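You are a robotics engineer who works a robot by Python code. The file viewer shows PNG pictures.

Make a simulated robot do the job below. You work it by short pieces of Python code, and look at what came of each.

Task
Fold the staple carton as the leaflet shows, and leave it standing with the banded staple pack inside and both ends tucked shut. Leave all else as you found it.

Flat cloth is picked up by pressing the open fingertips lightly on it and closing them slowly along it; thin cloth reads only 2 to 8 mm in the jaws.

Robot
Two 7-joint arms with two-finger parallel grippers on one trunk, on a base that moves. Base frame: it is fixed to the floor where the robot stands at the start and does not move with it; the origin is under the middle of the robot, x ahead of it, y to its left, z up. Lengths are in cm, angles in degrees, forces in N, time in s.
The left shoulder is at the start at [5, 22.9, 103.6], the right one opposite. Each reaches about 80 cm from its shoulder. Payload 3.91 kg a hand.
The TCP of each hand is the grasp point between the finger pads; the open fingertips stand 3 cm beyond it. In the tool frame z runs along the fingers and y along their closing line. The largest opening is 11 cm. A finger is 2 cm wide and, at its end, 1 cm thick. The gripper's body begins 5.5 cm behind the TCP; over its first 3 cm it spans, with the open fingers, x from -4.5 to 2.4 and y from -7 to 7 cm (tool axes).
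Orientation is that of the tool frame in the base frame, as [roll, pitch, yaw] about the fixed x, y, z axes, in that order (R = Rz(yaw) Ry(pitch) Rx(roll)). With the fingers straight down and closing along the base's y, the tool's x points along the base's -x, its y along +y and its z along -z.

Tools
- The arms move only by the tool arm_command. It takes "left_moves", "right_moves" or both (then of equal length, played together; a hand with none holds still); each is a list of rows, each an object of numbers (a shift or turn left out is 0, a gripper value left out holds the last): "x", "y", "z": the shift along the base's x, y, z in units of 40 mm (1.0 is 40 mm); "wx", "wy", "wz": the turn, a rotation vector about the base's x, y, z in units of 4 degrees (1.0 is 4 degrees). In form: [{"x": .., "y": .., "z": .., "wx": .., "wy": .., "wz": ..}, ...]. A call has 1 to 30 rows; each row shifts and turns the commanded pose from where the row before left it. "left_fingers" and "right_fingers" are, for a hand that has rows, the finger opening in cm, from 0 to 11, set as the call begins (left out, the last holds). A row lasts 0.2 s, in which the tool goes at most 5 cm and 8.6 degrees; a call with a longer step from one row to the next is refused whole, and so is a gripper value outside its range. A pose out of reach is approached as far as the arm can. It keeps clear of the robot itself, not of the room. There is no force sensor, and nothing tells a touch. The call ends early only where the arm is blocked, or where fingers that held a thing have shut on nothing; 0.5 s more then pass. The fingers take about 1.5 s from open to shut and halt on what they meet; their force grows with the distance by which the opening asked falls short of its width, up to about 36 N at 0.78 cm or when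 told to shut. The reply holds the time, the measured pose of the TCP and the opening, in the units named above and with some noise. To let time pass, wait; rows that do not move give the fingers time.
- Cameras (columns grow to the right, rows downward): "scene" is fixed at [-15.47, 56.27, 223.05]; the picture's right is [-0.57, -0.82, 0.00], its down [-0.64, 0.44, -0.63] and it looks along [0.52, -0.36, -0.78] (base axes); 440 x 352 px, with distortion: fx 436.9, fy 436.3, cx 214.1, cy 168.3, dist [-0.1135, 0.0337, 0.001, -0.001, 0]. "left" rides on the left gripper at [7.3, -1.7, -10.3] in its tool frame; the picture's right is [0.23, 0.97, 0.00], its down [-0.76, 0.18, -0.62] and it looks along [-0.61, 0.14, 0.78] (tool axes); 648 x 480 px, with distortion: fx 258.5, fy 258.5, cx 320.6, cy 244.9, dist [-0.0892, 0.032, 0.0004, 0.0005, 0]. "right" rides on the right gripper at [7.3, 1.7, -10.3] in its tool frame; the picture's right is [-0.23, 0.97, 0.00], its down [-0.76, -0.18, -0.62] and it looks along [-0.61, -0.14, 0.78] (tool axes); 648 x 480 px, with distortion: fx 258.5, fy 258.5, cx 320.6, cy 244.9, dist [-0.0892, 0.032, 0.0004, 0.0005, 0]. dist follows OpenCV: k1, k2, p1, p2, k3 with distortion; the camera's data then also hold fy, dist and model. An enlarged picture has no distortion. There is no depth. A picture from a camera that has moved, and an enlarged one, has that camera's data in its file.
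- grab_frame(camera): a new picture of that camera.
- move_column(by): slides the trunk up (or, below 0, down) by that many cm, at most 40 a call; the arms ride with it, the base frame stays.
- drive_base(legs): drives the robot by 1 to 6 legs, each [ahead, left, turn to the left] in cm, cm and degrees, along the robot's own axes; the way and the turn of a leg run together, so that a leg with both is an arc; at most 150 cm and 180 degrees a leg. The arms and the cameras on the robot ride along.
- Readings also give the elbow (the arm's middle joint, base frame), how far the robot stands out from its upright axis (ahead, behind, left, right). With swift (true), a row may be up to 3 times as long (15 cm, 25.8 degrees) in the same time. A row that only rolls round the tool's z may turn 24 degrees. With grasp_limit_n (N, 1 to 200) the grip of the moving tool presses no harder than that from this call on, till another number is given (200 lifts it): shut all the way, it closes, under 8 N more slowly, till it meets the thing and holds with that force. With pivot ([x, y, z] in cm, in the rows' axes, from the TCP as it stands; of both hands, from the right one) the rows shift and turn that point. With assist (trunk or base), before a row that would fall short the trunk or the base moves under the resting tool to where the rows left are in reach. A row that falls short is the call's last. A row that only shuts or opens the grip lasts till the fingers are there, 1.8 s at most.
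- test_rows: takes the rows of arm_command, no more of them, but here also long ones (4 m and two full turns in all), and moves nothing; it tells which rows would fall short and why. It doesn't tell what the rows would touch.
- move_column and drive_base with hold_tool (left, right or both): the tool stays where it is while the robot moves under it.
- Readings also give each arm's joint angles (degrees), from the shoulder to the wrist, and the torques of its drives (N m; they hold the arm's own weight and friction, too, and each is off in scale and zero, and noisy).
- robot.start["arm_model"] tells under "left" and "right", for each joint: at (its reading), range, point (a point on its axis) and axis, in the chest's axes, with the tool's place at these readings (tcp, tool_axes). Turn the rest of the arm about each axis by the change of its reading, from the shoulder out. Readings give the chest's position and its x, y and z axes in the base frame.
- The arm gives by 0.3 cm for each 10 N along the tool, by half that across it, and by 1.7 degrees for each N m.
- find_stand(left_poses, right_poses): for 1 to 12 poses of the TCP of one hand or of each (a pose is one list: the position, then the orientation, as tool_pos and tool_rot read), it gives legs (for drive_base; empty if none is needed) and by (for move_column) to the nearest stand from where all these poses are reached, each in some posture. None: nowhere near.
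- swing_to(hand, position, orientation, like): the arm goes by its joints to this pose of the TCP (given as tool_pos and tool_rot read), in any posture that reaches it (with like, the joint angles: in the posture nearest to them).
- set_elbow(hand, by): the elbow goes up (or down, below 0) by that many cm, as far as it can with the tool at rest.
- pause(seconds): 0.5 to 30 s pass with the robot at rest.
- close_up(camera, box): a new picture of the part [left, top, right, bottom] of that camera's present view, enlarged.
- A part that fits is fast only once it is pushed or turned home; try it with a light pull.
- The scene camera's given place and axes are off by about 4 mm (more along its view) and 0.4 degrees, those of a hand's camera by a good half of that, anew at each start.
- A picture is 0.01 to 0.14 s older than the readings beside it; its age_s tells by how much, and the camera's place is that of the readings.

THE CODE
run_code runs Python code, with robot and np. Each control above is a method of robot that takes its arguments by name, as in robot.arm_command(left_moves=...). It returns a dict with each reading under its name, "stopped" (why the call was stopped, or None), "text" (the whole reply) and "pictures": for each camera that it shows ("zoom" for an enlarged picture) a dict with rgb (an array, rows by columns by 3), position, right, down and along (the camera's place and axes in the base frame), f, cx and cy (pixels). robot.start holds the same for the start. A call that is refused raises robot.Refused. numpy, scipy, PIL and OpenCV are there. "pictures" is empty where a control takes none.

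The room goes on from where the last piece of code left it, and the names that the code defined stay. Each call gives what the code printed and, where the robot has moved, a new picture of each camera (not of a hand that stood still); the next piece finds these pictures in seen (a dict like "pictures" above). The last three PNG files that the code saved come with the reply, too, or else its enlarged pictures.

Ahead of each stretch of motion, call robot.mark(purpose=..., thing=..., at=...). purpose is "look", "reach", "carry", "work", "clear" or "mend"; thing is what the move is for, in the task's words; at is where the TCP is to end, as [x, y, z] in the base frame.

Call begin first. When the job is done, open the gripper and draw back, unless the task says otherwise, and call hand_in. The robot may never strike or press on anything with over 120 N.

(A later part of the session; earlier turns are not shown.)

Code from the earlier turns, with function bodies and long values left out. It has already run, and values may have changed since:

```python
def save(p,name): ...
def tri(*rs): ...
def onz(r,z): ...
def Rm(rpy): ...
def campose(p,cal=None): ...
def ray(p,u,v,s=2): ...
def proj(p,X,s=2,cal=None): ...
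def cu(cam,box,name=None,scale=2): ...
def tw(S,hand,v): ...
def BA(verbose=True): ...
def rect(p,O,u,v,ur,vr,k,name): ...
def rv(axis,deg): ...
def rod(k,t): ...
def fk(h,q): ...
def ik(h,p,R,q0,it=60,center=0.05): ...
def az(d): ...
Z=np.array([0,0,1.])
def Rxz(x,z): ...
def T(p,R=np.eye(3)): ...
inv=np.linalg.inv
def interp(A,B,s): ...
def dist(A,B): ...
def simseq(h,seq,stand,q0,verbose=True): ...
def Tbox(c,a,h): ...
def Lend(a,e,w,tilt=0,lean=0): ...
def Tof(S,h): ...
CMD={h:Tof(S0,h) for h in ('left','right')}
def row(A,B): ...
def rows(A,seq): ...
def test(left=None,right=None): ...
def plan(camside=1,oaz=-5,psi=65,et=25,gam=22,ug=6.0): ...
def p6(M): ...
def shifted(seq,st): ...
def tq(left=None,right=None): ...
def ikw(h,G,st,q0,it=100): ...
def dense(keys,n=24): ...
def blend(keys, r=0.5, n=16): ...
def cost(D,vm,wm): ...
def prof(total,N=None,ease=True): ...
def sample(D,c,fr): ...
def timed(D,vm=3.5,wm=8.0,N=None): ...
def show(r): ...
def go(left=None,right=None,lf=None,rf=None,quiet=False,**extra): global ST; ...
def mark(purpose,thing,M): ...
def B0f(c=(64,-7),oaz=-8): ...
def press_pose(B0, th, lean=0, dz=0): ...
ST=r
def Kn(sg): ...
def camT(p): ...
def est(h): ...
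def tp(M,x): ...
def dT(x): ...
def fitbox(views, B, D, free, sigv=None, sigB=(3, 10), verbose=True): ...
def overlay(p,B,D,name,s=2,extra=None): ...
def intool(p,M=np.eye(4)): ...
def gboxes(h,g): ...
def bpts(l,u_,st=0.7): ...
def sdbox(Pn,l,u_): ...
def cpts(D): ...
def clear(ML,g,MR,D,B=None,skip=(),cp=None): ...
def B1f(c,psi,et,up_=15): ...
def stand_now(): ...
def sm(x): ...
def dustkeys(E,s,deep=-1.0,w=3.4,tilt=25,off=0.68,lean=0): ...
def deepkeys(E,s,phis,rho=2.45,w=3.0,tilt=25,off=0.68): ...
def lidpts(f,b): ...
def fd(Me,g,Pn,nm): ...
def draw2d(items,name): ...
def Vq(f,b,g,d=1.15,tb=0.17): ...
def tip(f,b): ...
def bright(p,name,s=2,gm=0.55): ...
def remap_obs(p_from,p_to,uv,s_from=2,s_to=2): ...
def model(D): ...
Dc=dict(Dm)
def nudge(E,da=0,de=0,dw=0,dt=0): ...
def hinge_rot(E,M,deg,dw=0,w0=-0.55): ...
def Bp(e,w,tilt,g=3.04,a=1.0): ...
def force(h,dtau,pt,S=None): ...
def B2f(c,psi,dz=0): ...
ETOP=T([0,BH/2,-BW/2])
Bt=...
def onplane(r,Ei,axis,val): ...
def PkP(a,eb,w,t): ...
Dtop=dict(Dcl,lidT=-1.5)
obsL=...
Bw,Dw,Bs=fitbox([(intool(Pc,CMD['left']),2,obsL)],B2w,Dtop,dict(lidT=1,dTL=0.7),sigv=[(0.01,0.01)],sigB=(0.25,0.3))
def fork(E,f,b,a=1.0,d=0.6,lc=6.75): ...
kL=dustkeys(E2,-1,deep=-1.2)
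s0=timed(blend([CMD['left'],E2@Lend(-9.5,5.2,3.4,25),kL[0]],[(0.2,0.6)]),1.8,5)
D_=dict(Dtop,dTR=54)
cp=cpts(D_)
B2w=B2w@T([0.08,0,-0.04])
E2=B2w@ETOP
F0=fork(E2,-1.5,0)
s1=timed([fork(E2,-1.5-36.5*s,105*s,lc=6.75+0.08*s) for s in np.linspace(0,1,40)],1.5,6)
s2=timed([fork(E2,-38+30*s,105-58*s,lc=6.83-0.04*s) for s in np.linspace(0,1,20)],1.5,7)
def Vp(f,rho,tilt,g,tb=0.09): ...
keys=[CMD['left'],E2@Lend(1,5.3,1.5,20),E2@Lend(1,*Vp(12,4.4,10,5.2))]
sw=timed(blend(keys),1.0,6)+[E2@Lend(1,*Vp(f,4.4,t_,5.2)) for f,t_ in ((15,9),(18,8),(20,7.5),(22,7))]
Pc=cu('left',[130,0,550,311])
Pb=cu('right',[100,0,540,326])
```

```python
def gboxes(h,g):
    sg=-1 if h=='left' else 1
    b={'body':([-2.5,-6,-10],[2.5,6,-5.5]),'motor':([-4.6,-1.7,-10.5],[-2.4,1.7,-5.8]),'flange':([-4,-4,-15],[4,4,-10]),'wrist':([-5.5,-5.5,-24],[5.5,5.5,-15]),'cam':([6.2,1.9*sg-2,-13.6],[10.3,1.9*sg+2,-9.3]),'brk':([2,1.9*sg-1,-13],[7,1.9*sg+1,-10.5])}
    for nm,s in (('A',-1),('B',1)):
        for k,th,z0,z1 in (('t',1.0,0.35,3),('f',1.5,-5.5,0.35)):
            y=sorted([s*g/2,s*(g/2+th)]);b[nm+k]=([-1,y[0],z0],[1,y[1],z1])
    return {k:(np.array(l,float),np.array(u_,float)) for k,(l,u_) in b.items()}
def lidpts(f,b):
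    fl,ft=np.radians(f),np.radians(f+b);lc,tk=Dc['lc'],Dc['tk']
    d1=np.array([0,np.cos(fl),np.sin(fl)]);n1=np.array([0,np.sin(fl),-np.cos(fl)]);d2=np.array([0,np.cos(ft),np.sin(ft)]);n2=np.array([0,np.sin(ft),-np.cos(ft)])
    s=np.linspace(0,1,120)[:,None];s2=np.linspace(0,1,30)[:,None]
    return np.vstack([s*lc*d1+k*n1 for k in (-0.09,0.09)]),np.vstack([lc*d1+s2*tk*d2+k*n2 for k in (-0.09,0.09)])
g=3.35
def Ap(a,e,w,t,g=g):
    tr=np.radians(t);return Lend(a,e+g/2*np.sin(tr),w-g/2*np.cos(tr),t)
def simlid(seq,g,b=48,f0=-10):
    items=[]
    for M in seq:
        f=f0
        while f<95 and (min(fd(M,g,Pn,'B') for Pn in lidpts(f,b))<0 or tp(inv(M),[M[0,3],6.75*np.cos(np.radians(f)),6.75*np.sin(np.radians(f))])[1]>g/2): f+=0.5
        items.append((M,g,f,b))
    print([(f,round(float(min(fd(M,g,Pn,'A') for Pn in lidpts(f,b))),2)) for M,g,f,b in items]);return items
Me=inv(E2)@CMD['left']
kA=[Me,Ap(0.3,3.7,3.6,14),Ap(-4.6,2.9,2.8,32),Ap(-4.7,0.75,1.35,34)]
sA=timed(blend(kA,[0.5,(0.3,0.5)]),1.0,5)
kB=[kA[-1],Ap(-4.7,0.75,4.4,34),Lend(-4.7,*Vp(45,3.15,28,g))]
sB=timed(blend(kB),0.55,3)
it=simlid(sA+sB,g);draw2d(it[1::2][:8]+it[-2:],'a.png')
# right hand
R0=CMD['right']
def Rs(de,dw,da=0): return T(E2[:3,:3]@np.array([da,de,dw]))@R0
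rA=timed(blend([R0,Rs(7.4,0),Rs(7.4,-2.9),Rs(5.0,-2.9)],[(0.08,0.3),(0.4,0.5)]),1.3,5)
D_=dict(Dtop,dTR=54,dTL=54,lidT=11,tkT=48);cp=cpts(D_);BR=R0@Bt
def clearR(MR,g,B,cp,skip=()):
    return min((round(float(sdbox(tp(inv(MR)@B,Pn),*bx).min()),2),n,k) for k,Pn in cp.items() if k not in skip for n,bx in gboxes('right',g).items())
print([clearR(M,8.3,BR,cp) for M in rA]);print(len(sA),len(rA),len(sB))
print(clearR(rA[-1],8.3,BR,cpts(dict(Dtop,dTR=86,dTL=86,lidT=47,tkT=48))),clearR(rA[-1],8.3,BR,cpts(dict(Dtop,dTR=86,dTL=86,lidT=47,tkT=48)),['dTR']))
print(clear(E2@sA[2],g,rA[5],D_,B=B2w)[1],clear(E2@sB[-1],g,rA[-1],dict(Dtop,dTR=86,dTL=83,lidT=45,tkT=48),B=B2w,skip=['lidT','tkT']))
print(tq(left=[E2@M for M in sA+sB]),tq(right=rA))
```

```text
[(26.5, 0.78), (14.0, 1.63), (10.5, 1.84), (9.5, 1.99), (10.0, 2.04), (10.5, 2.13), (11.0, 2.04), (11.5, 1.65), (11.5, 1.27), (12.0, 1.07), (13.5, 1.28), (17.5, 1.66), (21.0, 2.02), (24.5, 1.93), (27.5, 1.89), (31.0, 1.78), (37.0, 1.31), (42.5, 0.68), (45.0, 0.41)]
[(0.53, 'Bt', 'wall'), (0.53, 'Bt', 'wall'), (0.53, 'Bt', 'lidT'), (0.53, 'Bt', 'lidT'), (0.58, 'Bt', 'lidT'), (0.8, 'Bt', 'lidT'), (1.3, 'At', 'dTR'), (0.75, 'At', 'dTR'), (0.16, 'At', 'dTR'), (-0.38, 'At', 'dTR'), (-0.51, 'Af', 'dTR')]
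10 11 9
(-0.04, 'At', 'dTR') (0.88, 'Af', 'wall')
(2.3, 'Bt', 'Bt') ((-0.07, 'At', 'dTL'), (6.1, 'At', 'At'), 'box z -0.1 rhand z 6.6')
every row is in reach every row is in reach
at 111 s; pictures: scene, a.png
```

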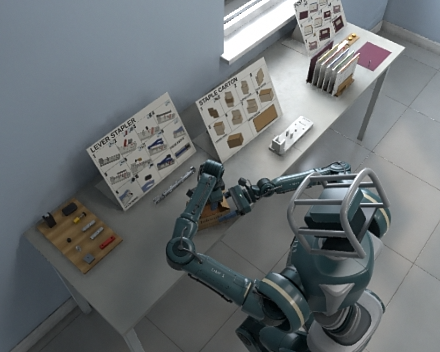

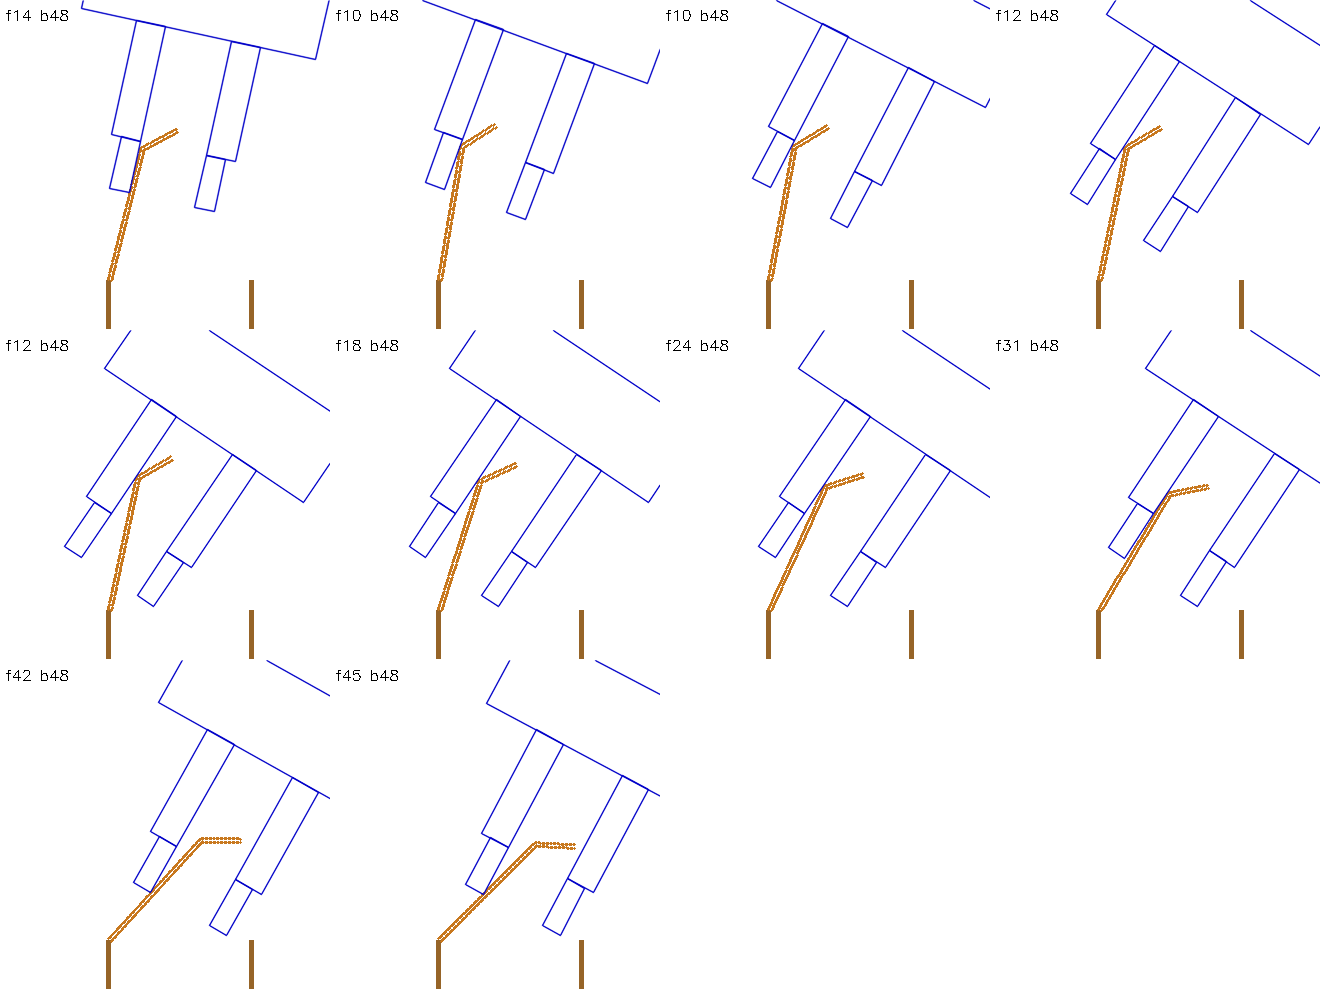

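```python
mark('work','top dust flap of the staple carton',E2@sA[-1])
go(left=[E2@M for M in sA[:3]],quiet=True)
go(left=[E2@M for M in sA[3:]],lf=3.35);print(ST['left_joint torques'])
mark('work','top dust flap of the staple carton',rA[-1])
go(right=[R0],rf=8.4)
Pb=cu('right',[100,0,540,326]);overlay(intool(Pb),Bt,dict(Dtop,dTR=54,dTL=85,lidT=12,tkT=48),'c.png',2)
Pc=cu('left',[130,0,550,311]);overlay(intool(Pc,CMD['left']),B2w,dict(Dtop,dTR=54,dTL=85,lidT=12,tkT=48),'b.png',1.5)
```

```text
l pos [65.15 11.2  90.24] err [-0.08  0.21  0.02] 0.3deg grip 3.37 q [ 93  36 -89 102  69 -68 -44]
r pos [60.93  1.53 82.47] err [ 0.33 -0.02 -0.07] 0.4deg grip 7.17 q [ 53  40 -73 103 -88  15 -32]
[11.67, -0.13, 5.73, -1.3, -0.27, 0.15, 0.24]
l pos [65.15 11.21 90.23] err [-0.08  0.22  0.01] 0.3deg grip 3.34 q [ 93  36 -89 102  69 -68 -43]
r pos [61.04  1.53 82.72] err [ 0.44 -0.02  0.18] 0.4deg grip 8.37 q [ 53  40 -73 103 -88  16 -32]
at 114 s; pictures: scene, right, left, c.png, b.png
```

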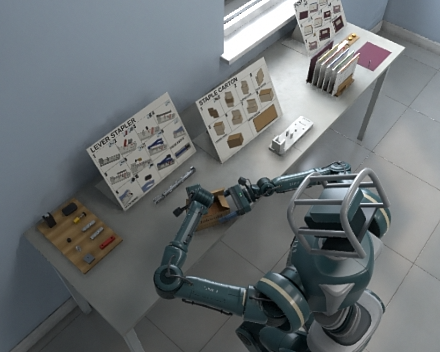

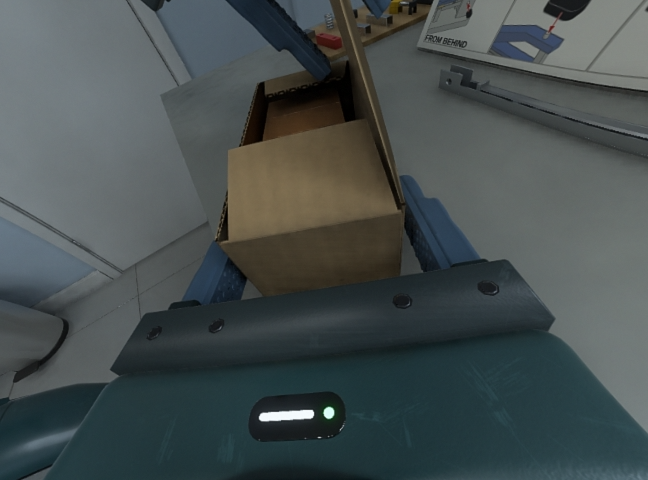

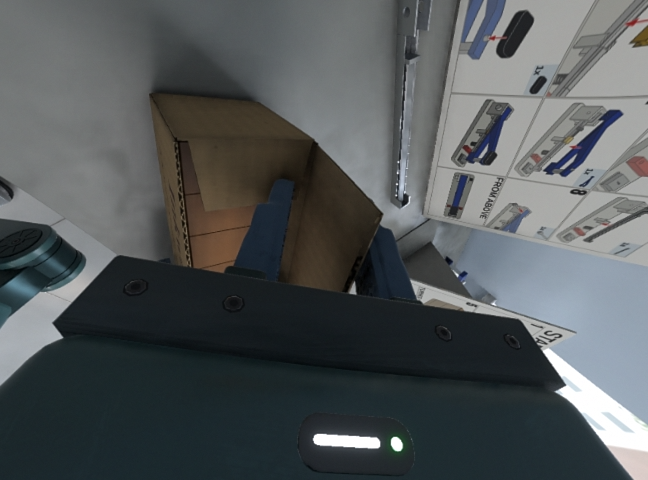

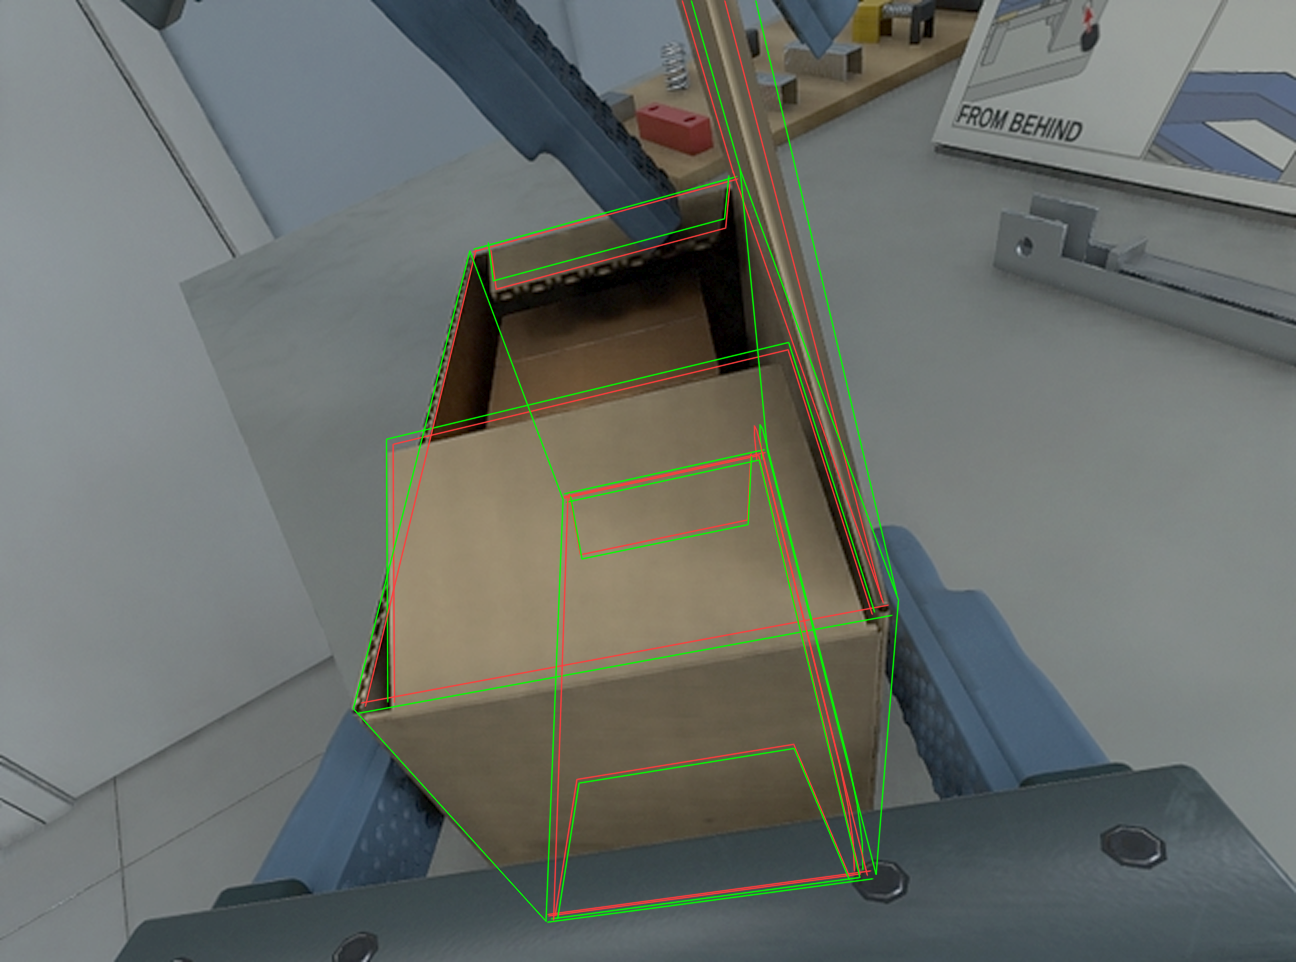

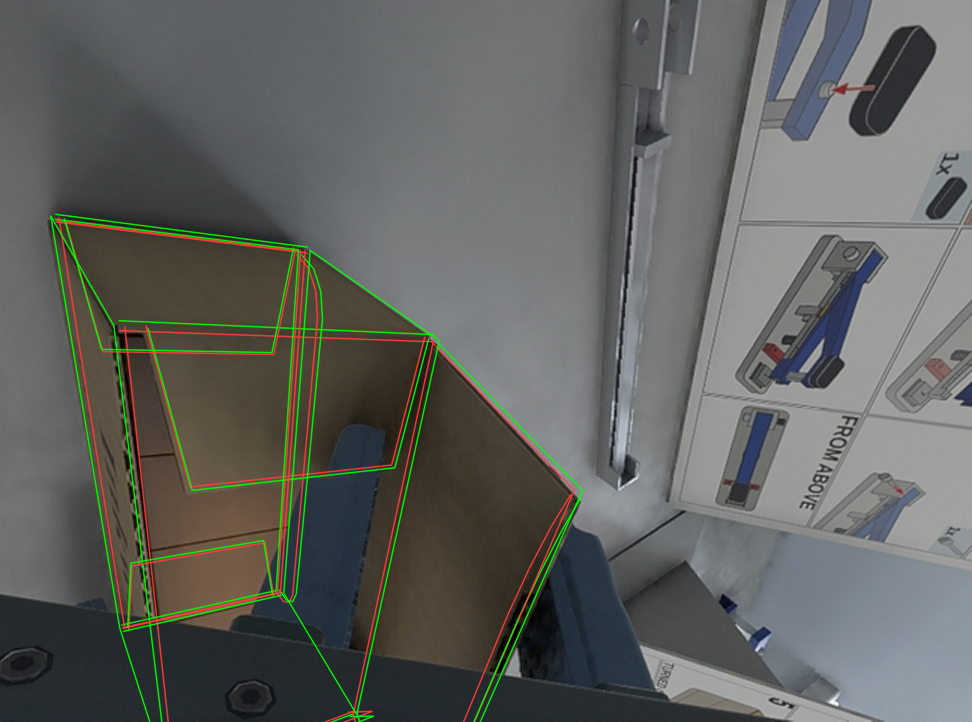

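```python
rA=timed(blend([R0,Rs(7.2,0.1),Rs(7.2,-2.85),Rs(4.7,-2.85)],[(0.08,0.3),(0.4,0.5)]),1.3,5)
go(right=rA)
BR=Rs(-0.22,0.1)@Bt
Pb=cu('right',[100,60,540,386]);overlay(intool(Pb,CMD['right']),BR,dict(Dtop,dTR=87,dTL=88,lidT=12,tkT=48),'c.png',1.5)
Pa=cu('scene',[160,160,260,240],'a.png',2)
```

```text
l pos [65.13 11.2  90.24] err [-0.1   0.21  0.02] 0.4deg grip 3.38 q [ 93  36 -89 102  69 -68 -43]
r pos [63.64  0.76 87.09] err [ 0.27 -0.1  -0.15] 0.3deg grip 8.38 q [ 58  40 -69 101 -82  22 -33]
at 117 s; pictures: scene, right, c.png, a.png
```

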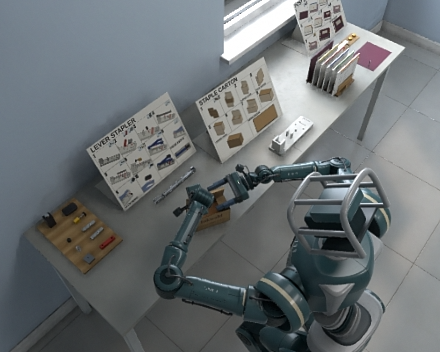

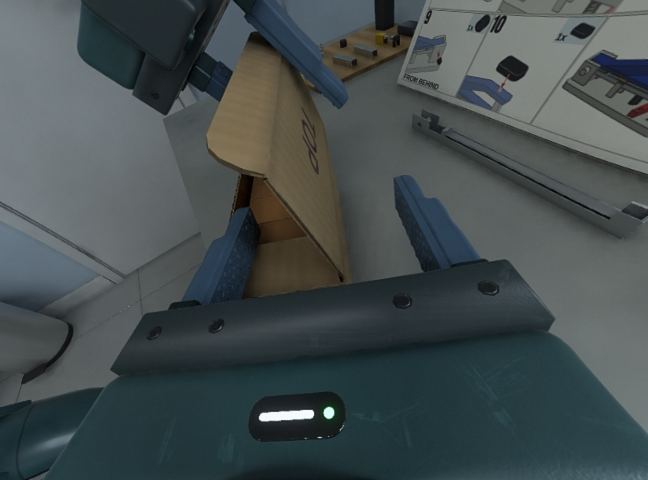

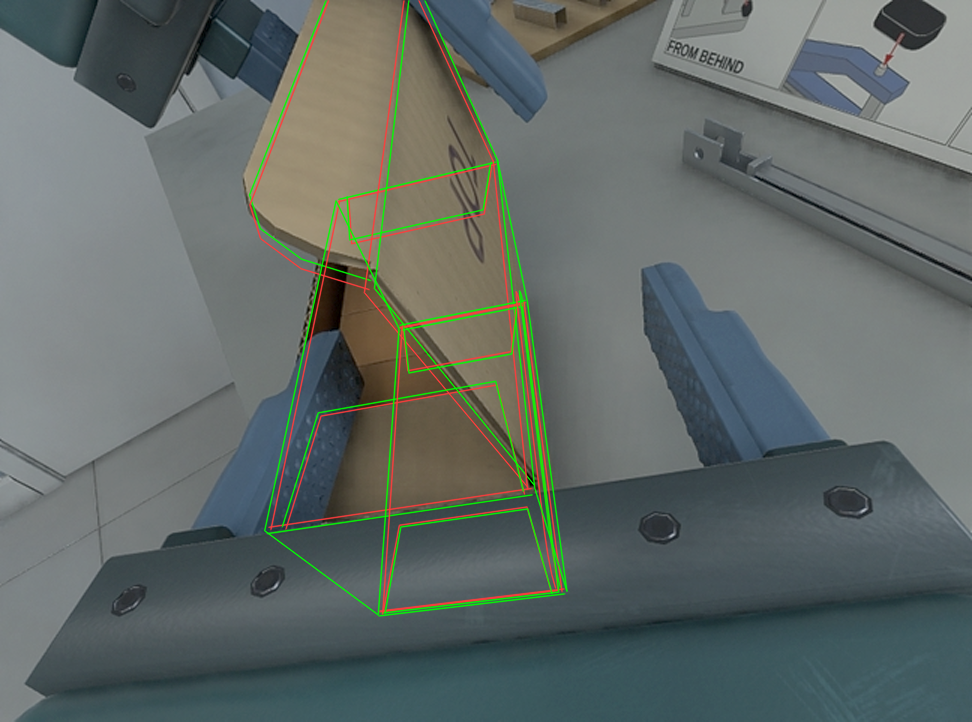

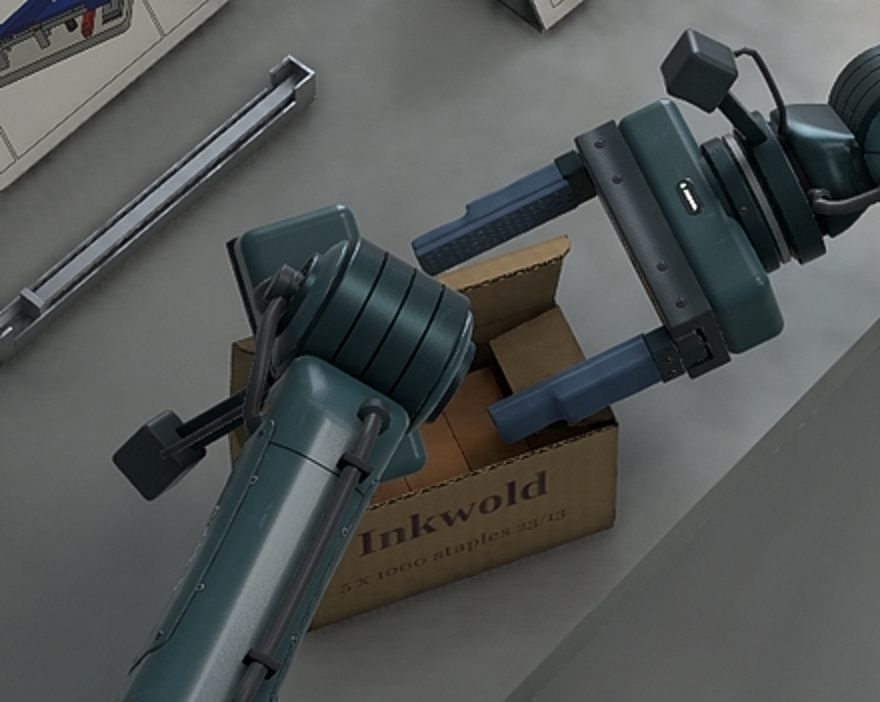

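```python
mark('work','top lid of the staple carton',E2@sB[-1])
go(left=[E2@M for M in sB]);print(ST['left_joint torques'])
D_=dict(Dtop,dTR=87,dTL=86,lidT=45,tkT=48)
Pb=cu('right',[60,40,500,366]);overlay(intool(Pb,CMD['right']),BR,D_,'c.png',1.5)
Pc=cu('left',[130,0,550,311]);overlay(intool(Pc,CMD['left']),B2w,D_,'b.png',1.5)
Pa=cu('scene',[160,160,260,240],'a.png',2)
```

```text
l pos [61.85 11.9  90.32] err [-0.07  0.08  0.12] 0.1deg grip 3.36 q [ 94  38 -88 106  74 -73 -43]
r pos [63.63  0.77 87.1 ] err [ 0.26 -0.09 -0.14] 0.2deg grip 8.38 q [ 58  40 -69 101 -82  22 -33]
[12.48, -0.45, 6.16, -0.82, -0.05, 0.12, 0.18]
at 119 s; pictures: scene, left, c.png, b.png, a.png
```

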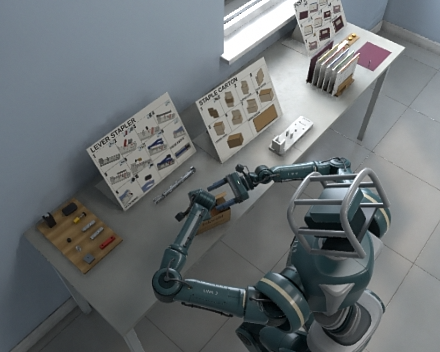

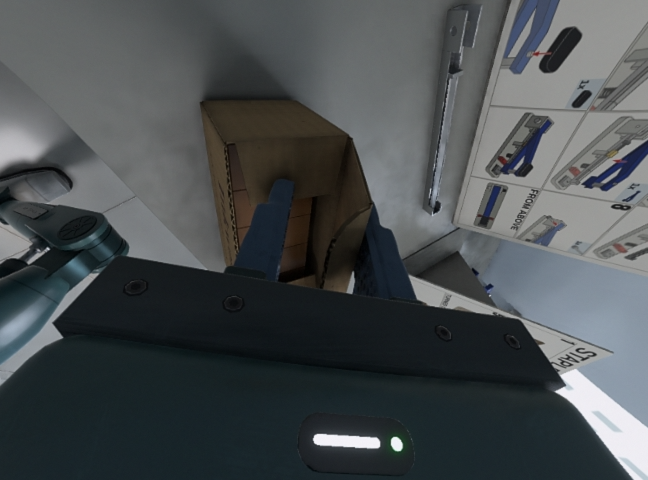

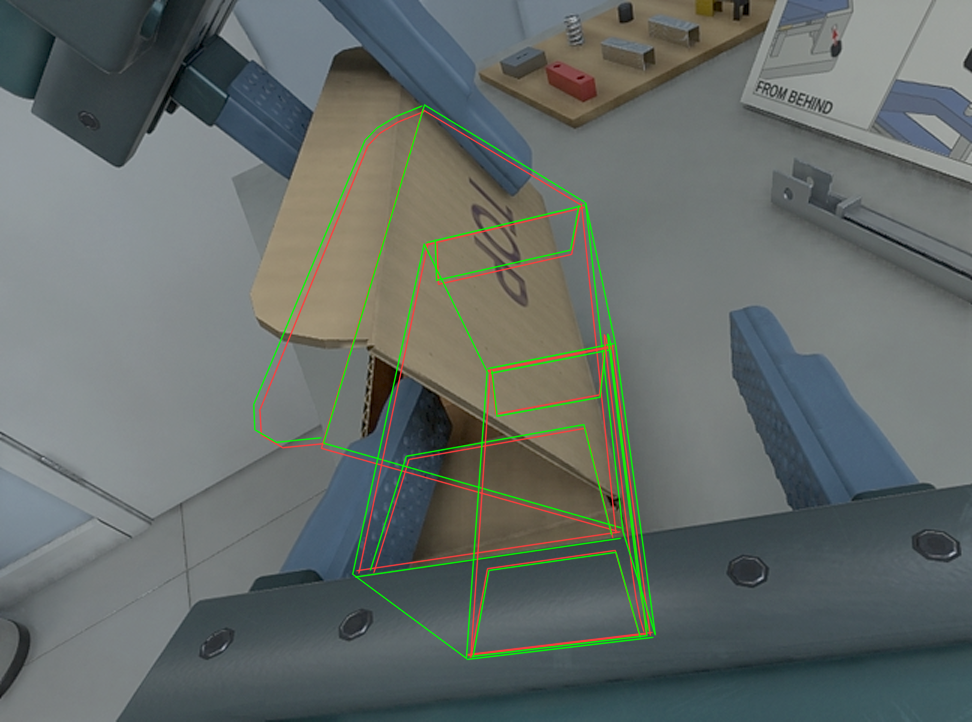

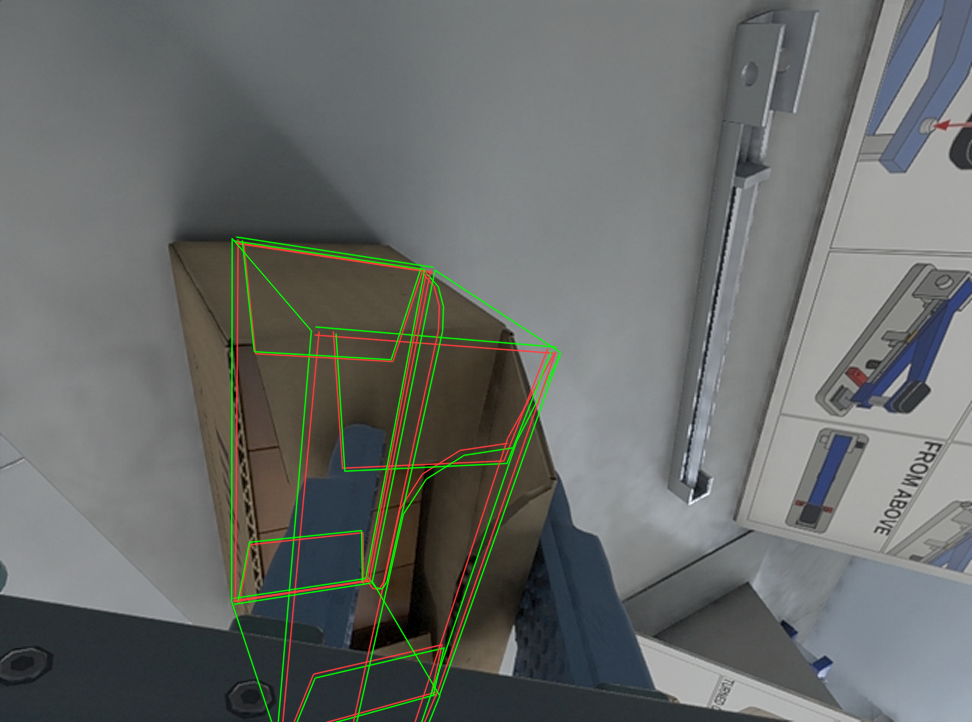

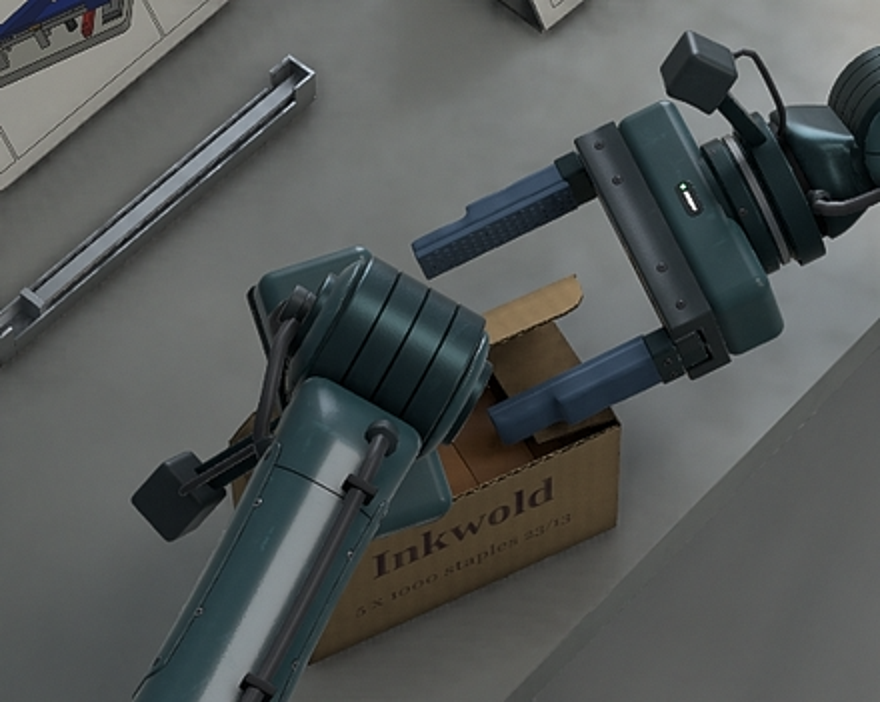

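```python
obsL=[('BLhwo',(168,244)),('BLsto',(388,245)),('TLtwo',(224,342)),('TLl1o',(558,477)),(('TLtwo','TRtwo'),(251,590)),('TLsho',(508,329))]
obsR=[('TRl1o',(375,347)),('TRl0o',(621,499)),(('TLl0o','TRl0o'),(545,225)),(('TLk3o','TRk3o'),(254,282)),(('TLk3o','TRk3o'),(328,70)),(('TLtwo','TRtwo'),(362,430))]
obsS=[('TRtwo',(622,423)),('BRhwo',(617,525)),(('BLhwo','BRhwo'),(312,664)),(('TLtwo','TRtwo'),(456,499))]
Bw,Dw,Bs=fitbox([(intool(Pc,CMD['left']),1.5,obsL),(intool(Pb,CMD['right']),1.5,obsR),(Pa,2,obsS)],B2w,dict(D_,lidT=30),dict(lidT=20,tkT=5,sk=2),sigv=[(0.1,0.2),(0.25,0.3),(0.3,0.3)],sigB=(3,10))
Me=inv(Bs[0]@ETOP)@CMD['left'];print(Me);print('A',tp(Me,[[1,-g/2,3],[-1,-g/2,3]]),'B',tp(Me,[[1,g/2,3],[-1,g/2,3]]))
Mr=inv(Bs[1]@ETOP)@CMD['right'];print(Mr,'front finger lower tip',tp(Mr,[[-1,-4.2,3],[-1,-5.2,3],[-1,-5.7,0.3]]))
print(Bw)
```

```text
cost 6.9 dB [-0.1   0.12  1.02  0.07  6.92 -0.03] +- [0.09 0.13 0.1  0.37 0.33 0.28]
{'lidT': (26.04, 0.58), 'tkT': (45.88, 2.58), 'sk': (0.37, 0.5)}
views [[ 0.01 -0.01 -0.03  0.04 -0.14 -0.02]
 [-0.03  0.03  0.21  0.04  0.18  0.05]
 [-0.07  0.02 -0.   -0.13  0.14 -0.  ]]
bad []
[[-0.99  0.1   0.06 -4.65]
 [-0.    0.47 -0.88  4.04]
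 [-0.12 -0.88 -0.46  3.5 ]
 [ 0.    0.    0.    1.  ]]
A [[-5.65  0.6   3.45]
 [-3.67  0.6   3.69]] B [[-5.3   2.17  0.51]
 [-3.32  2.17  0.75]]
[[-0.25  0.12 -0.96  6.1 ]
 [ 0.97 -0.   -0.26  1.04]
 [-0.03 -0.99 -0.12  0.48]
 [ 0.    0.    0.    1.  ]] front finger lower tip [[ 2.97 -0.69  4.34]
 [ 2.85 -0.69  5.33]
 [ 5.38  0.    6.14]]
[[-0.12 -0.   -0.99 61.33]
 [-0.99 -0.    0.12  7.22]
 [-0.    1.   -0.   82.15]
 [ 0.    0.    0.    1.  ]]
at 119 s; pictures: none, as the robot has not moved
```

```python
def level(B,z=None):
    a=B[:3,0].copy();a[2]=0;a/=np.linalg.norm(a);c=B[:3,3].copy()
    if z is not None: c[2]=z
    return Tbox(c,a,Z)
B2w=level(Bs[0]);E2=B2w@ETOP;BR=level(Bs[1])
Me=inv(E2)@CMD['left']
kB=[Me,Ap(-4.7,0.8,3.7,44),Ap(-4.7,0.8,5.15,50)]
sB=timed(blend(kB),0.55,3)
it=simlid(sB,g);draw2d(it[::2][:3]+it[-1:],'a.png')
Gr=T([0,0,-0.95])@CMD['right']
print(clear(E2@sB[-1],g,Gr,dict(Dtop,dTR=105,dTL=88,lidT=45,tkT=48),B=B2w,skip=['lidT','tkT']),tq(left=[E2@M for M in sB]))
mark('mend','top lid of the staple carton',E2@sB[-1])
go(left=[CMD['left']]+[E2@M for M in sB],right=[interp(CMD['right'],Gr,s) for s in (0.4,0.8,1)]);print(ST['left_joint torques'],ST['right_joint torques'])
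D_=dict(Dtop,dTR=105,dTL=88,lidT=45,tkT=48)
Pb=cu('right',[60,40,500,366]);overlay(intool(Pb,CMD['right']),BR,D_,'c.png',1.5)
Pc=cu('left',[130,0,550,311]);overlay(intool(Pc,CMD['left']),B2w,D_,'b.png',1.5)
Pa=cu('scene',[160,160,260,240],'a.png',2)
```

```text
[(26.0, 1.79), (27.5, 1.85), (29.5, 1.82), (31.0, 1.86), (32.5, 1.91), (35.0, 1.88), (37.5, 1.92), (41.0, 1.86), (44.0, 1.84), (45.5, 1.82)]
((0.01, 'At', 'dTL'), (6.1, 'At', 'At'), 'box z 0.0 rhand z 5.3') every row is in reach
l pos [59.2  12.51 90.41] err [0.11 0.28 0.24] 0.2deg grip 3.39 q [ 89  47 -91 126  42 -68 -18]
r pos [63.52  0.86 86.56] err [ 0.15 -0.    0.27] 0.3deg grip 8.38 q [ 56  40 -69 101 -81  21 -35]
[9.87, -0.11, 5.51, -0.37, -0.12, 0.49, 0.13] [8.77, 1.64, 3.77, 1.17, -0.05, -0.13, -0.3]
at 122 s; pictures: scene, right, left, c.png, b.png, a.png
```

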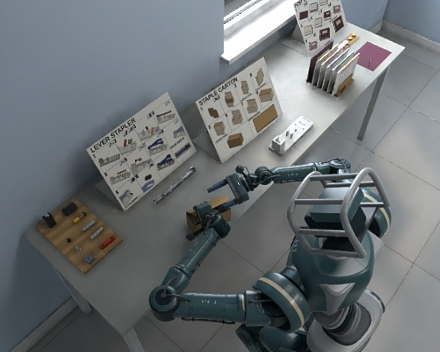

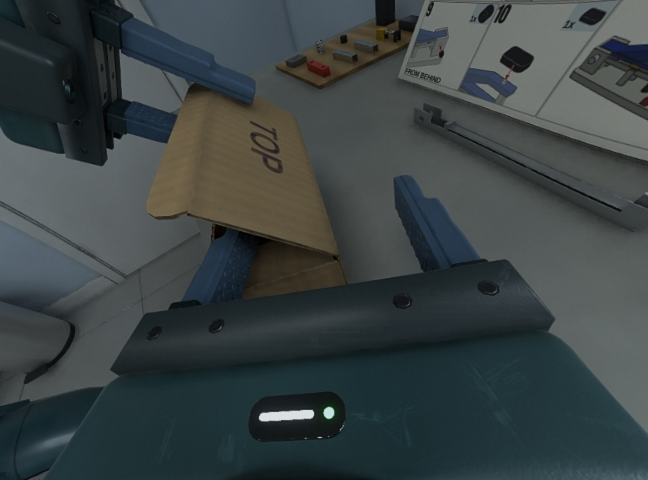

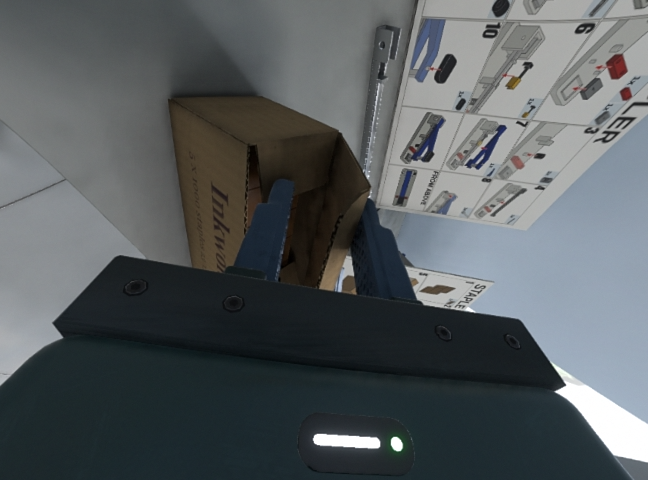

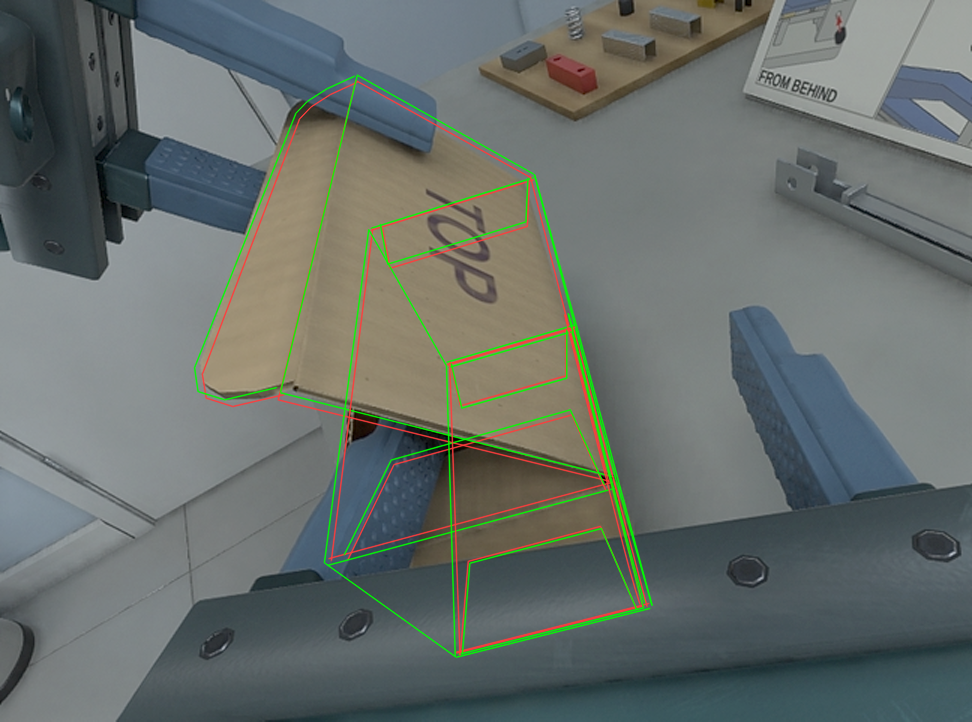

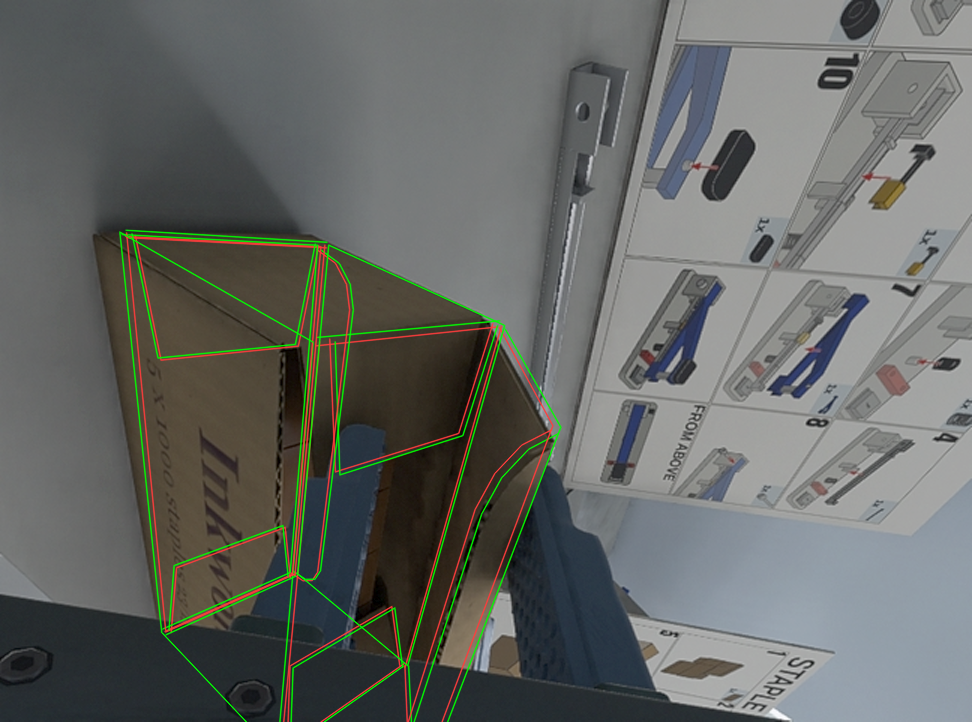

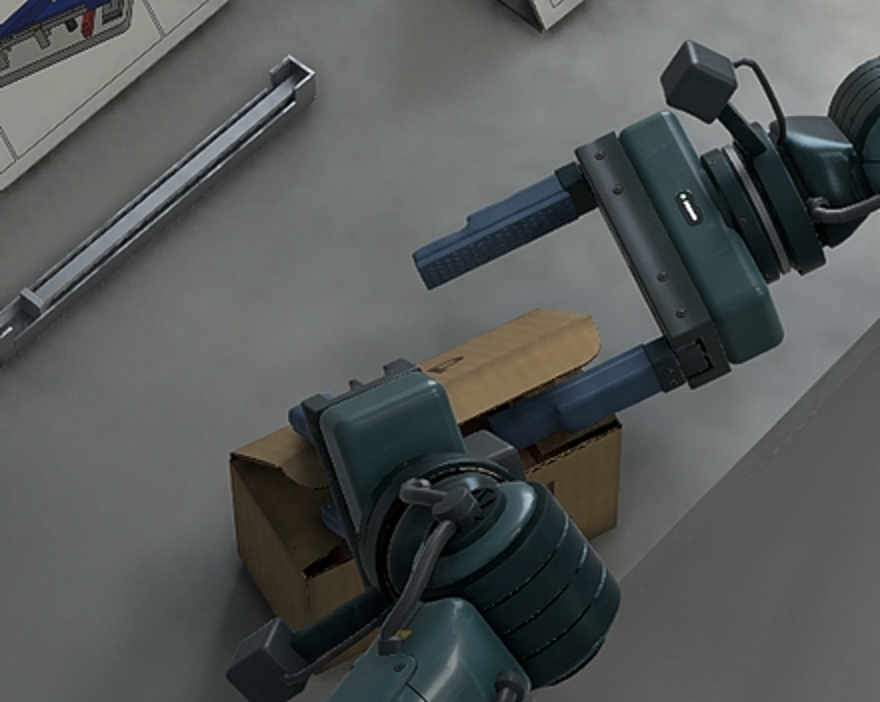

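```python
bright(Pc,'b.png',1.5,0.6)
obsL=[('BLhwo',(93,235)),('BLsto',(308,234)),('TLtwo',(278,349)),(('TLtwo','TRtwo'),(273,555)),('TLl1o',(547,437)),(('BLhwo','BRhwo'),(160,625))]
obsR=[('TRl1o',(298,385)),('TRl0o',(607,475)),(('TLl0o','TRl0o'),(535,230)),(('TLk3o','TRk3o'),(204,366)),(('TLk3o','TRk3o'),(283,117)),(('TLtwo','TRtwo'),(346,440))]
obsS=[('TRtwo',(622,424)),('BRhwo',(617,526)),('TLl0o',(231,454)),('TLtwo',(305,579)),(('BLhwo','BRhwo'),(330,668))]
Bw,Dw,Bs=fitbox([(intool(Pc,CMD['left']),1.5,obsL),(intool(Pb,CMD['right']),1.5,obsR),(Pa,2,obsS)],B2w,dict(D_,lidT=42),dict(lidT=20,tkT=5,sk=2),sigv=[(0.1,0.2),(0.35,0.5),(0.3,0.3)],sigB=(3,10))
Me=inv(Bs[0]@ETOP)@CMD['left'];print('A',tp(Me,[[1,-g/2,3],[-1,-g/2,3]]),'B',tp(Me,[[1,g/2,3],[-1,g/2,3]]))
Mr=inv(Bs[1]@ETOP)@CMD['right'];print(Mr,'front finger',tp(Mr,[[-1,-4.2,3],[-1,-5.2,3],[-1,-5.7,0.3],[1,-4.2,-2]]))
print(Bw)
```

```text
cost 10.3 dB [ 0.01 -0.41  0.22  0.36  2.56 -0.34] +- [0.11 0.15 0.12 0.33 0.28 0.29]
{'lidT': (41.03, 0.65), 'tkT': (48.39, 2.01), 'sk': (-0.01, 0.41)}
views [[ 0.06 -0.02 -0.02  0.05  0.04 -0.07]
 [-0.38  0.06  0.32  0.23 -0.25 -0.13]
 [-0.28  0.17 -0.03 -0.21 -0.    0.21]]
bad [(2, 'TLtwo', array([4.3, 0.3]))]
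A [[-5.87  1.21  4.65]
 [-3.87  1.22  4.74]] B [[-5.79  3.76  2.48]
 [-3.79  3.77  2.57]]
[[-0.26  0.15 -0.95  6.49]
 [ 0.96 -0.01 -0.27  0.51]
 [-0.05 -0.99 -0.15  0.35]
 [ 0.    0.    0.    1.  ]] front finger [[ 3.24 -1.22  4.11]
 [ 3.09 -1.21  5.09]
 [ 5.58 -0.49  5.98]
 [ 7.48  2.04  4.74]]
[[-0.08 -0.01 -1.   61.14]
 [-1.   -0.01  0.08  7.22]
 [-0.01  1.   -0.01 81.73]
 [ 0.    0.    0.    1.  ]]
at 122 s; pictures: b.png
```

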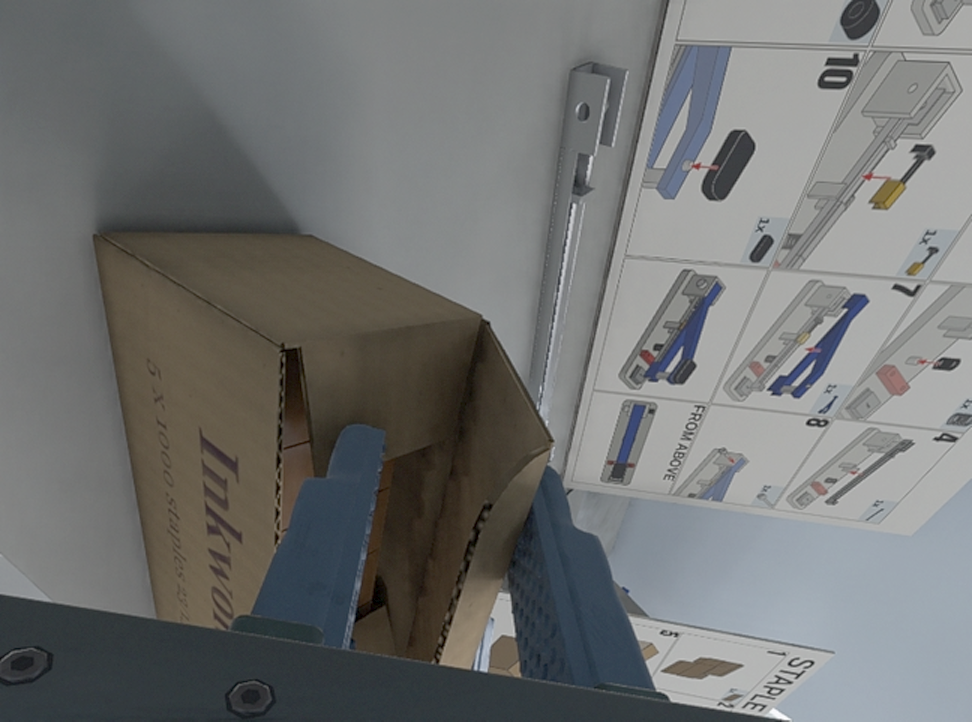

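```python
BR=level(Bw,82.0)@T([-0.1,0,0.25]);Gr=BR@inv(Bt)
R0=CMD['right'];up=T([0,0,1.9])@R0;ov=Gr.copy();ov[2,3]=up[2,3]
rB=timed(blend([R0,up,ov,Gr],[(0.4,0.3),(0.15,0.2)]),1.2,4)
cp=cpts(dict(Dtop,dTR=80,dTL=80,lidT=41,tkT=48))
print([clearR(M,8.4,BR,cp,['dTR']) for M in rB],tq(right=rB))
mark('reach','staple carton',Gr)
go(right=rB)
Pb=cu('right',[100,0,540,326]);bright(Pb,'b.png',2,0.7);overlay(intool(Pb),Bt,dict(Dtop,dTR=80,dTL=80,lidT=41,tkT=48),'c.png',1.5)
```

```text
[(0.46, 'Af', 'wall'), (1.16, 'Af', 'wall'), (0.65, 'At', 'wall'), (0.59, 'At', 'wall'), (0.62, 'Bt', 'wall'), (0.58, 'Bt', 'wall'), (0.58, 'Bt', 'wall'), (0.58, 'Bt', 'wall'), (0.58, 'Bt', 'wall'), (0.58, 'Bt', 'wall')] every row is in reach
l pos [59.24 12.53 90.42] err [0.15 0.3  0.25] 0.2deg grip 3.37 q [ 89  47 -91 126  42 -68 -18]
r pos [60.57  1.77 82.49] err [ 0.17  0.04 -0.07] 0.4deg grip 8.39 q [ 48  36 -63  97 -69  30 -56]
at 124 s; pictures: scene, right, b.png, c.png
```

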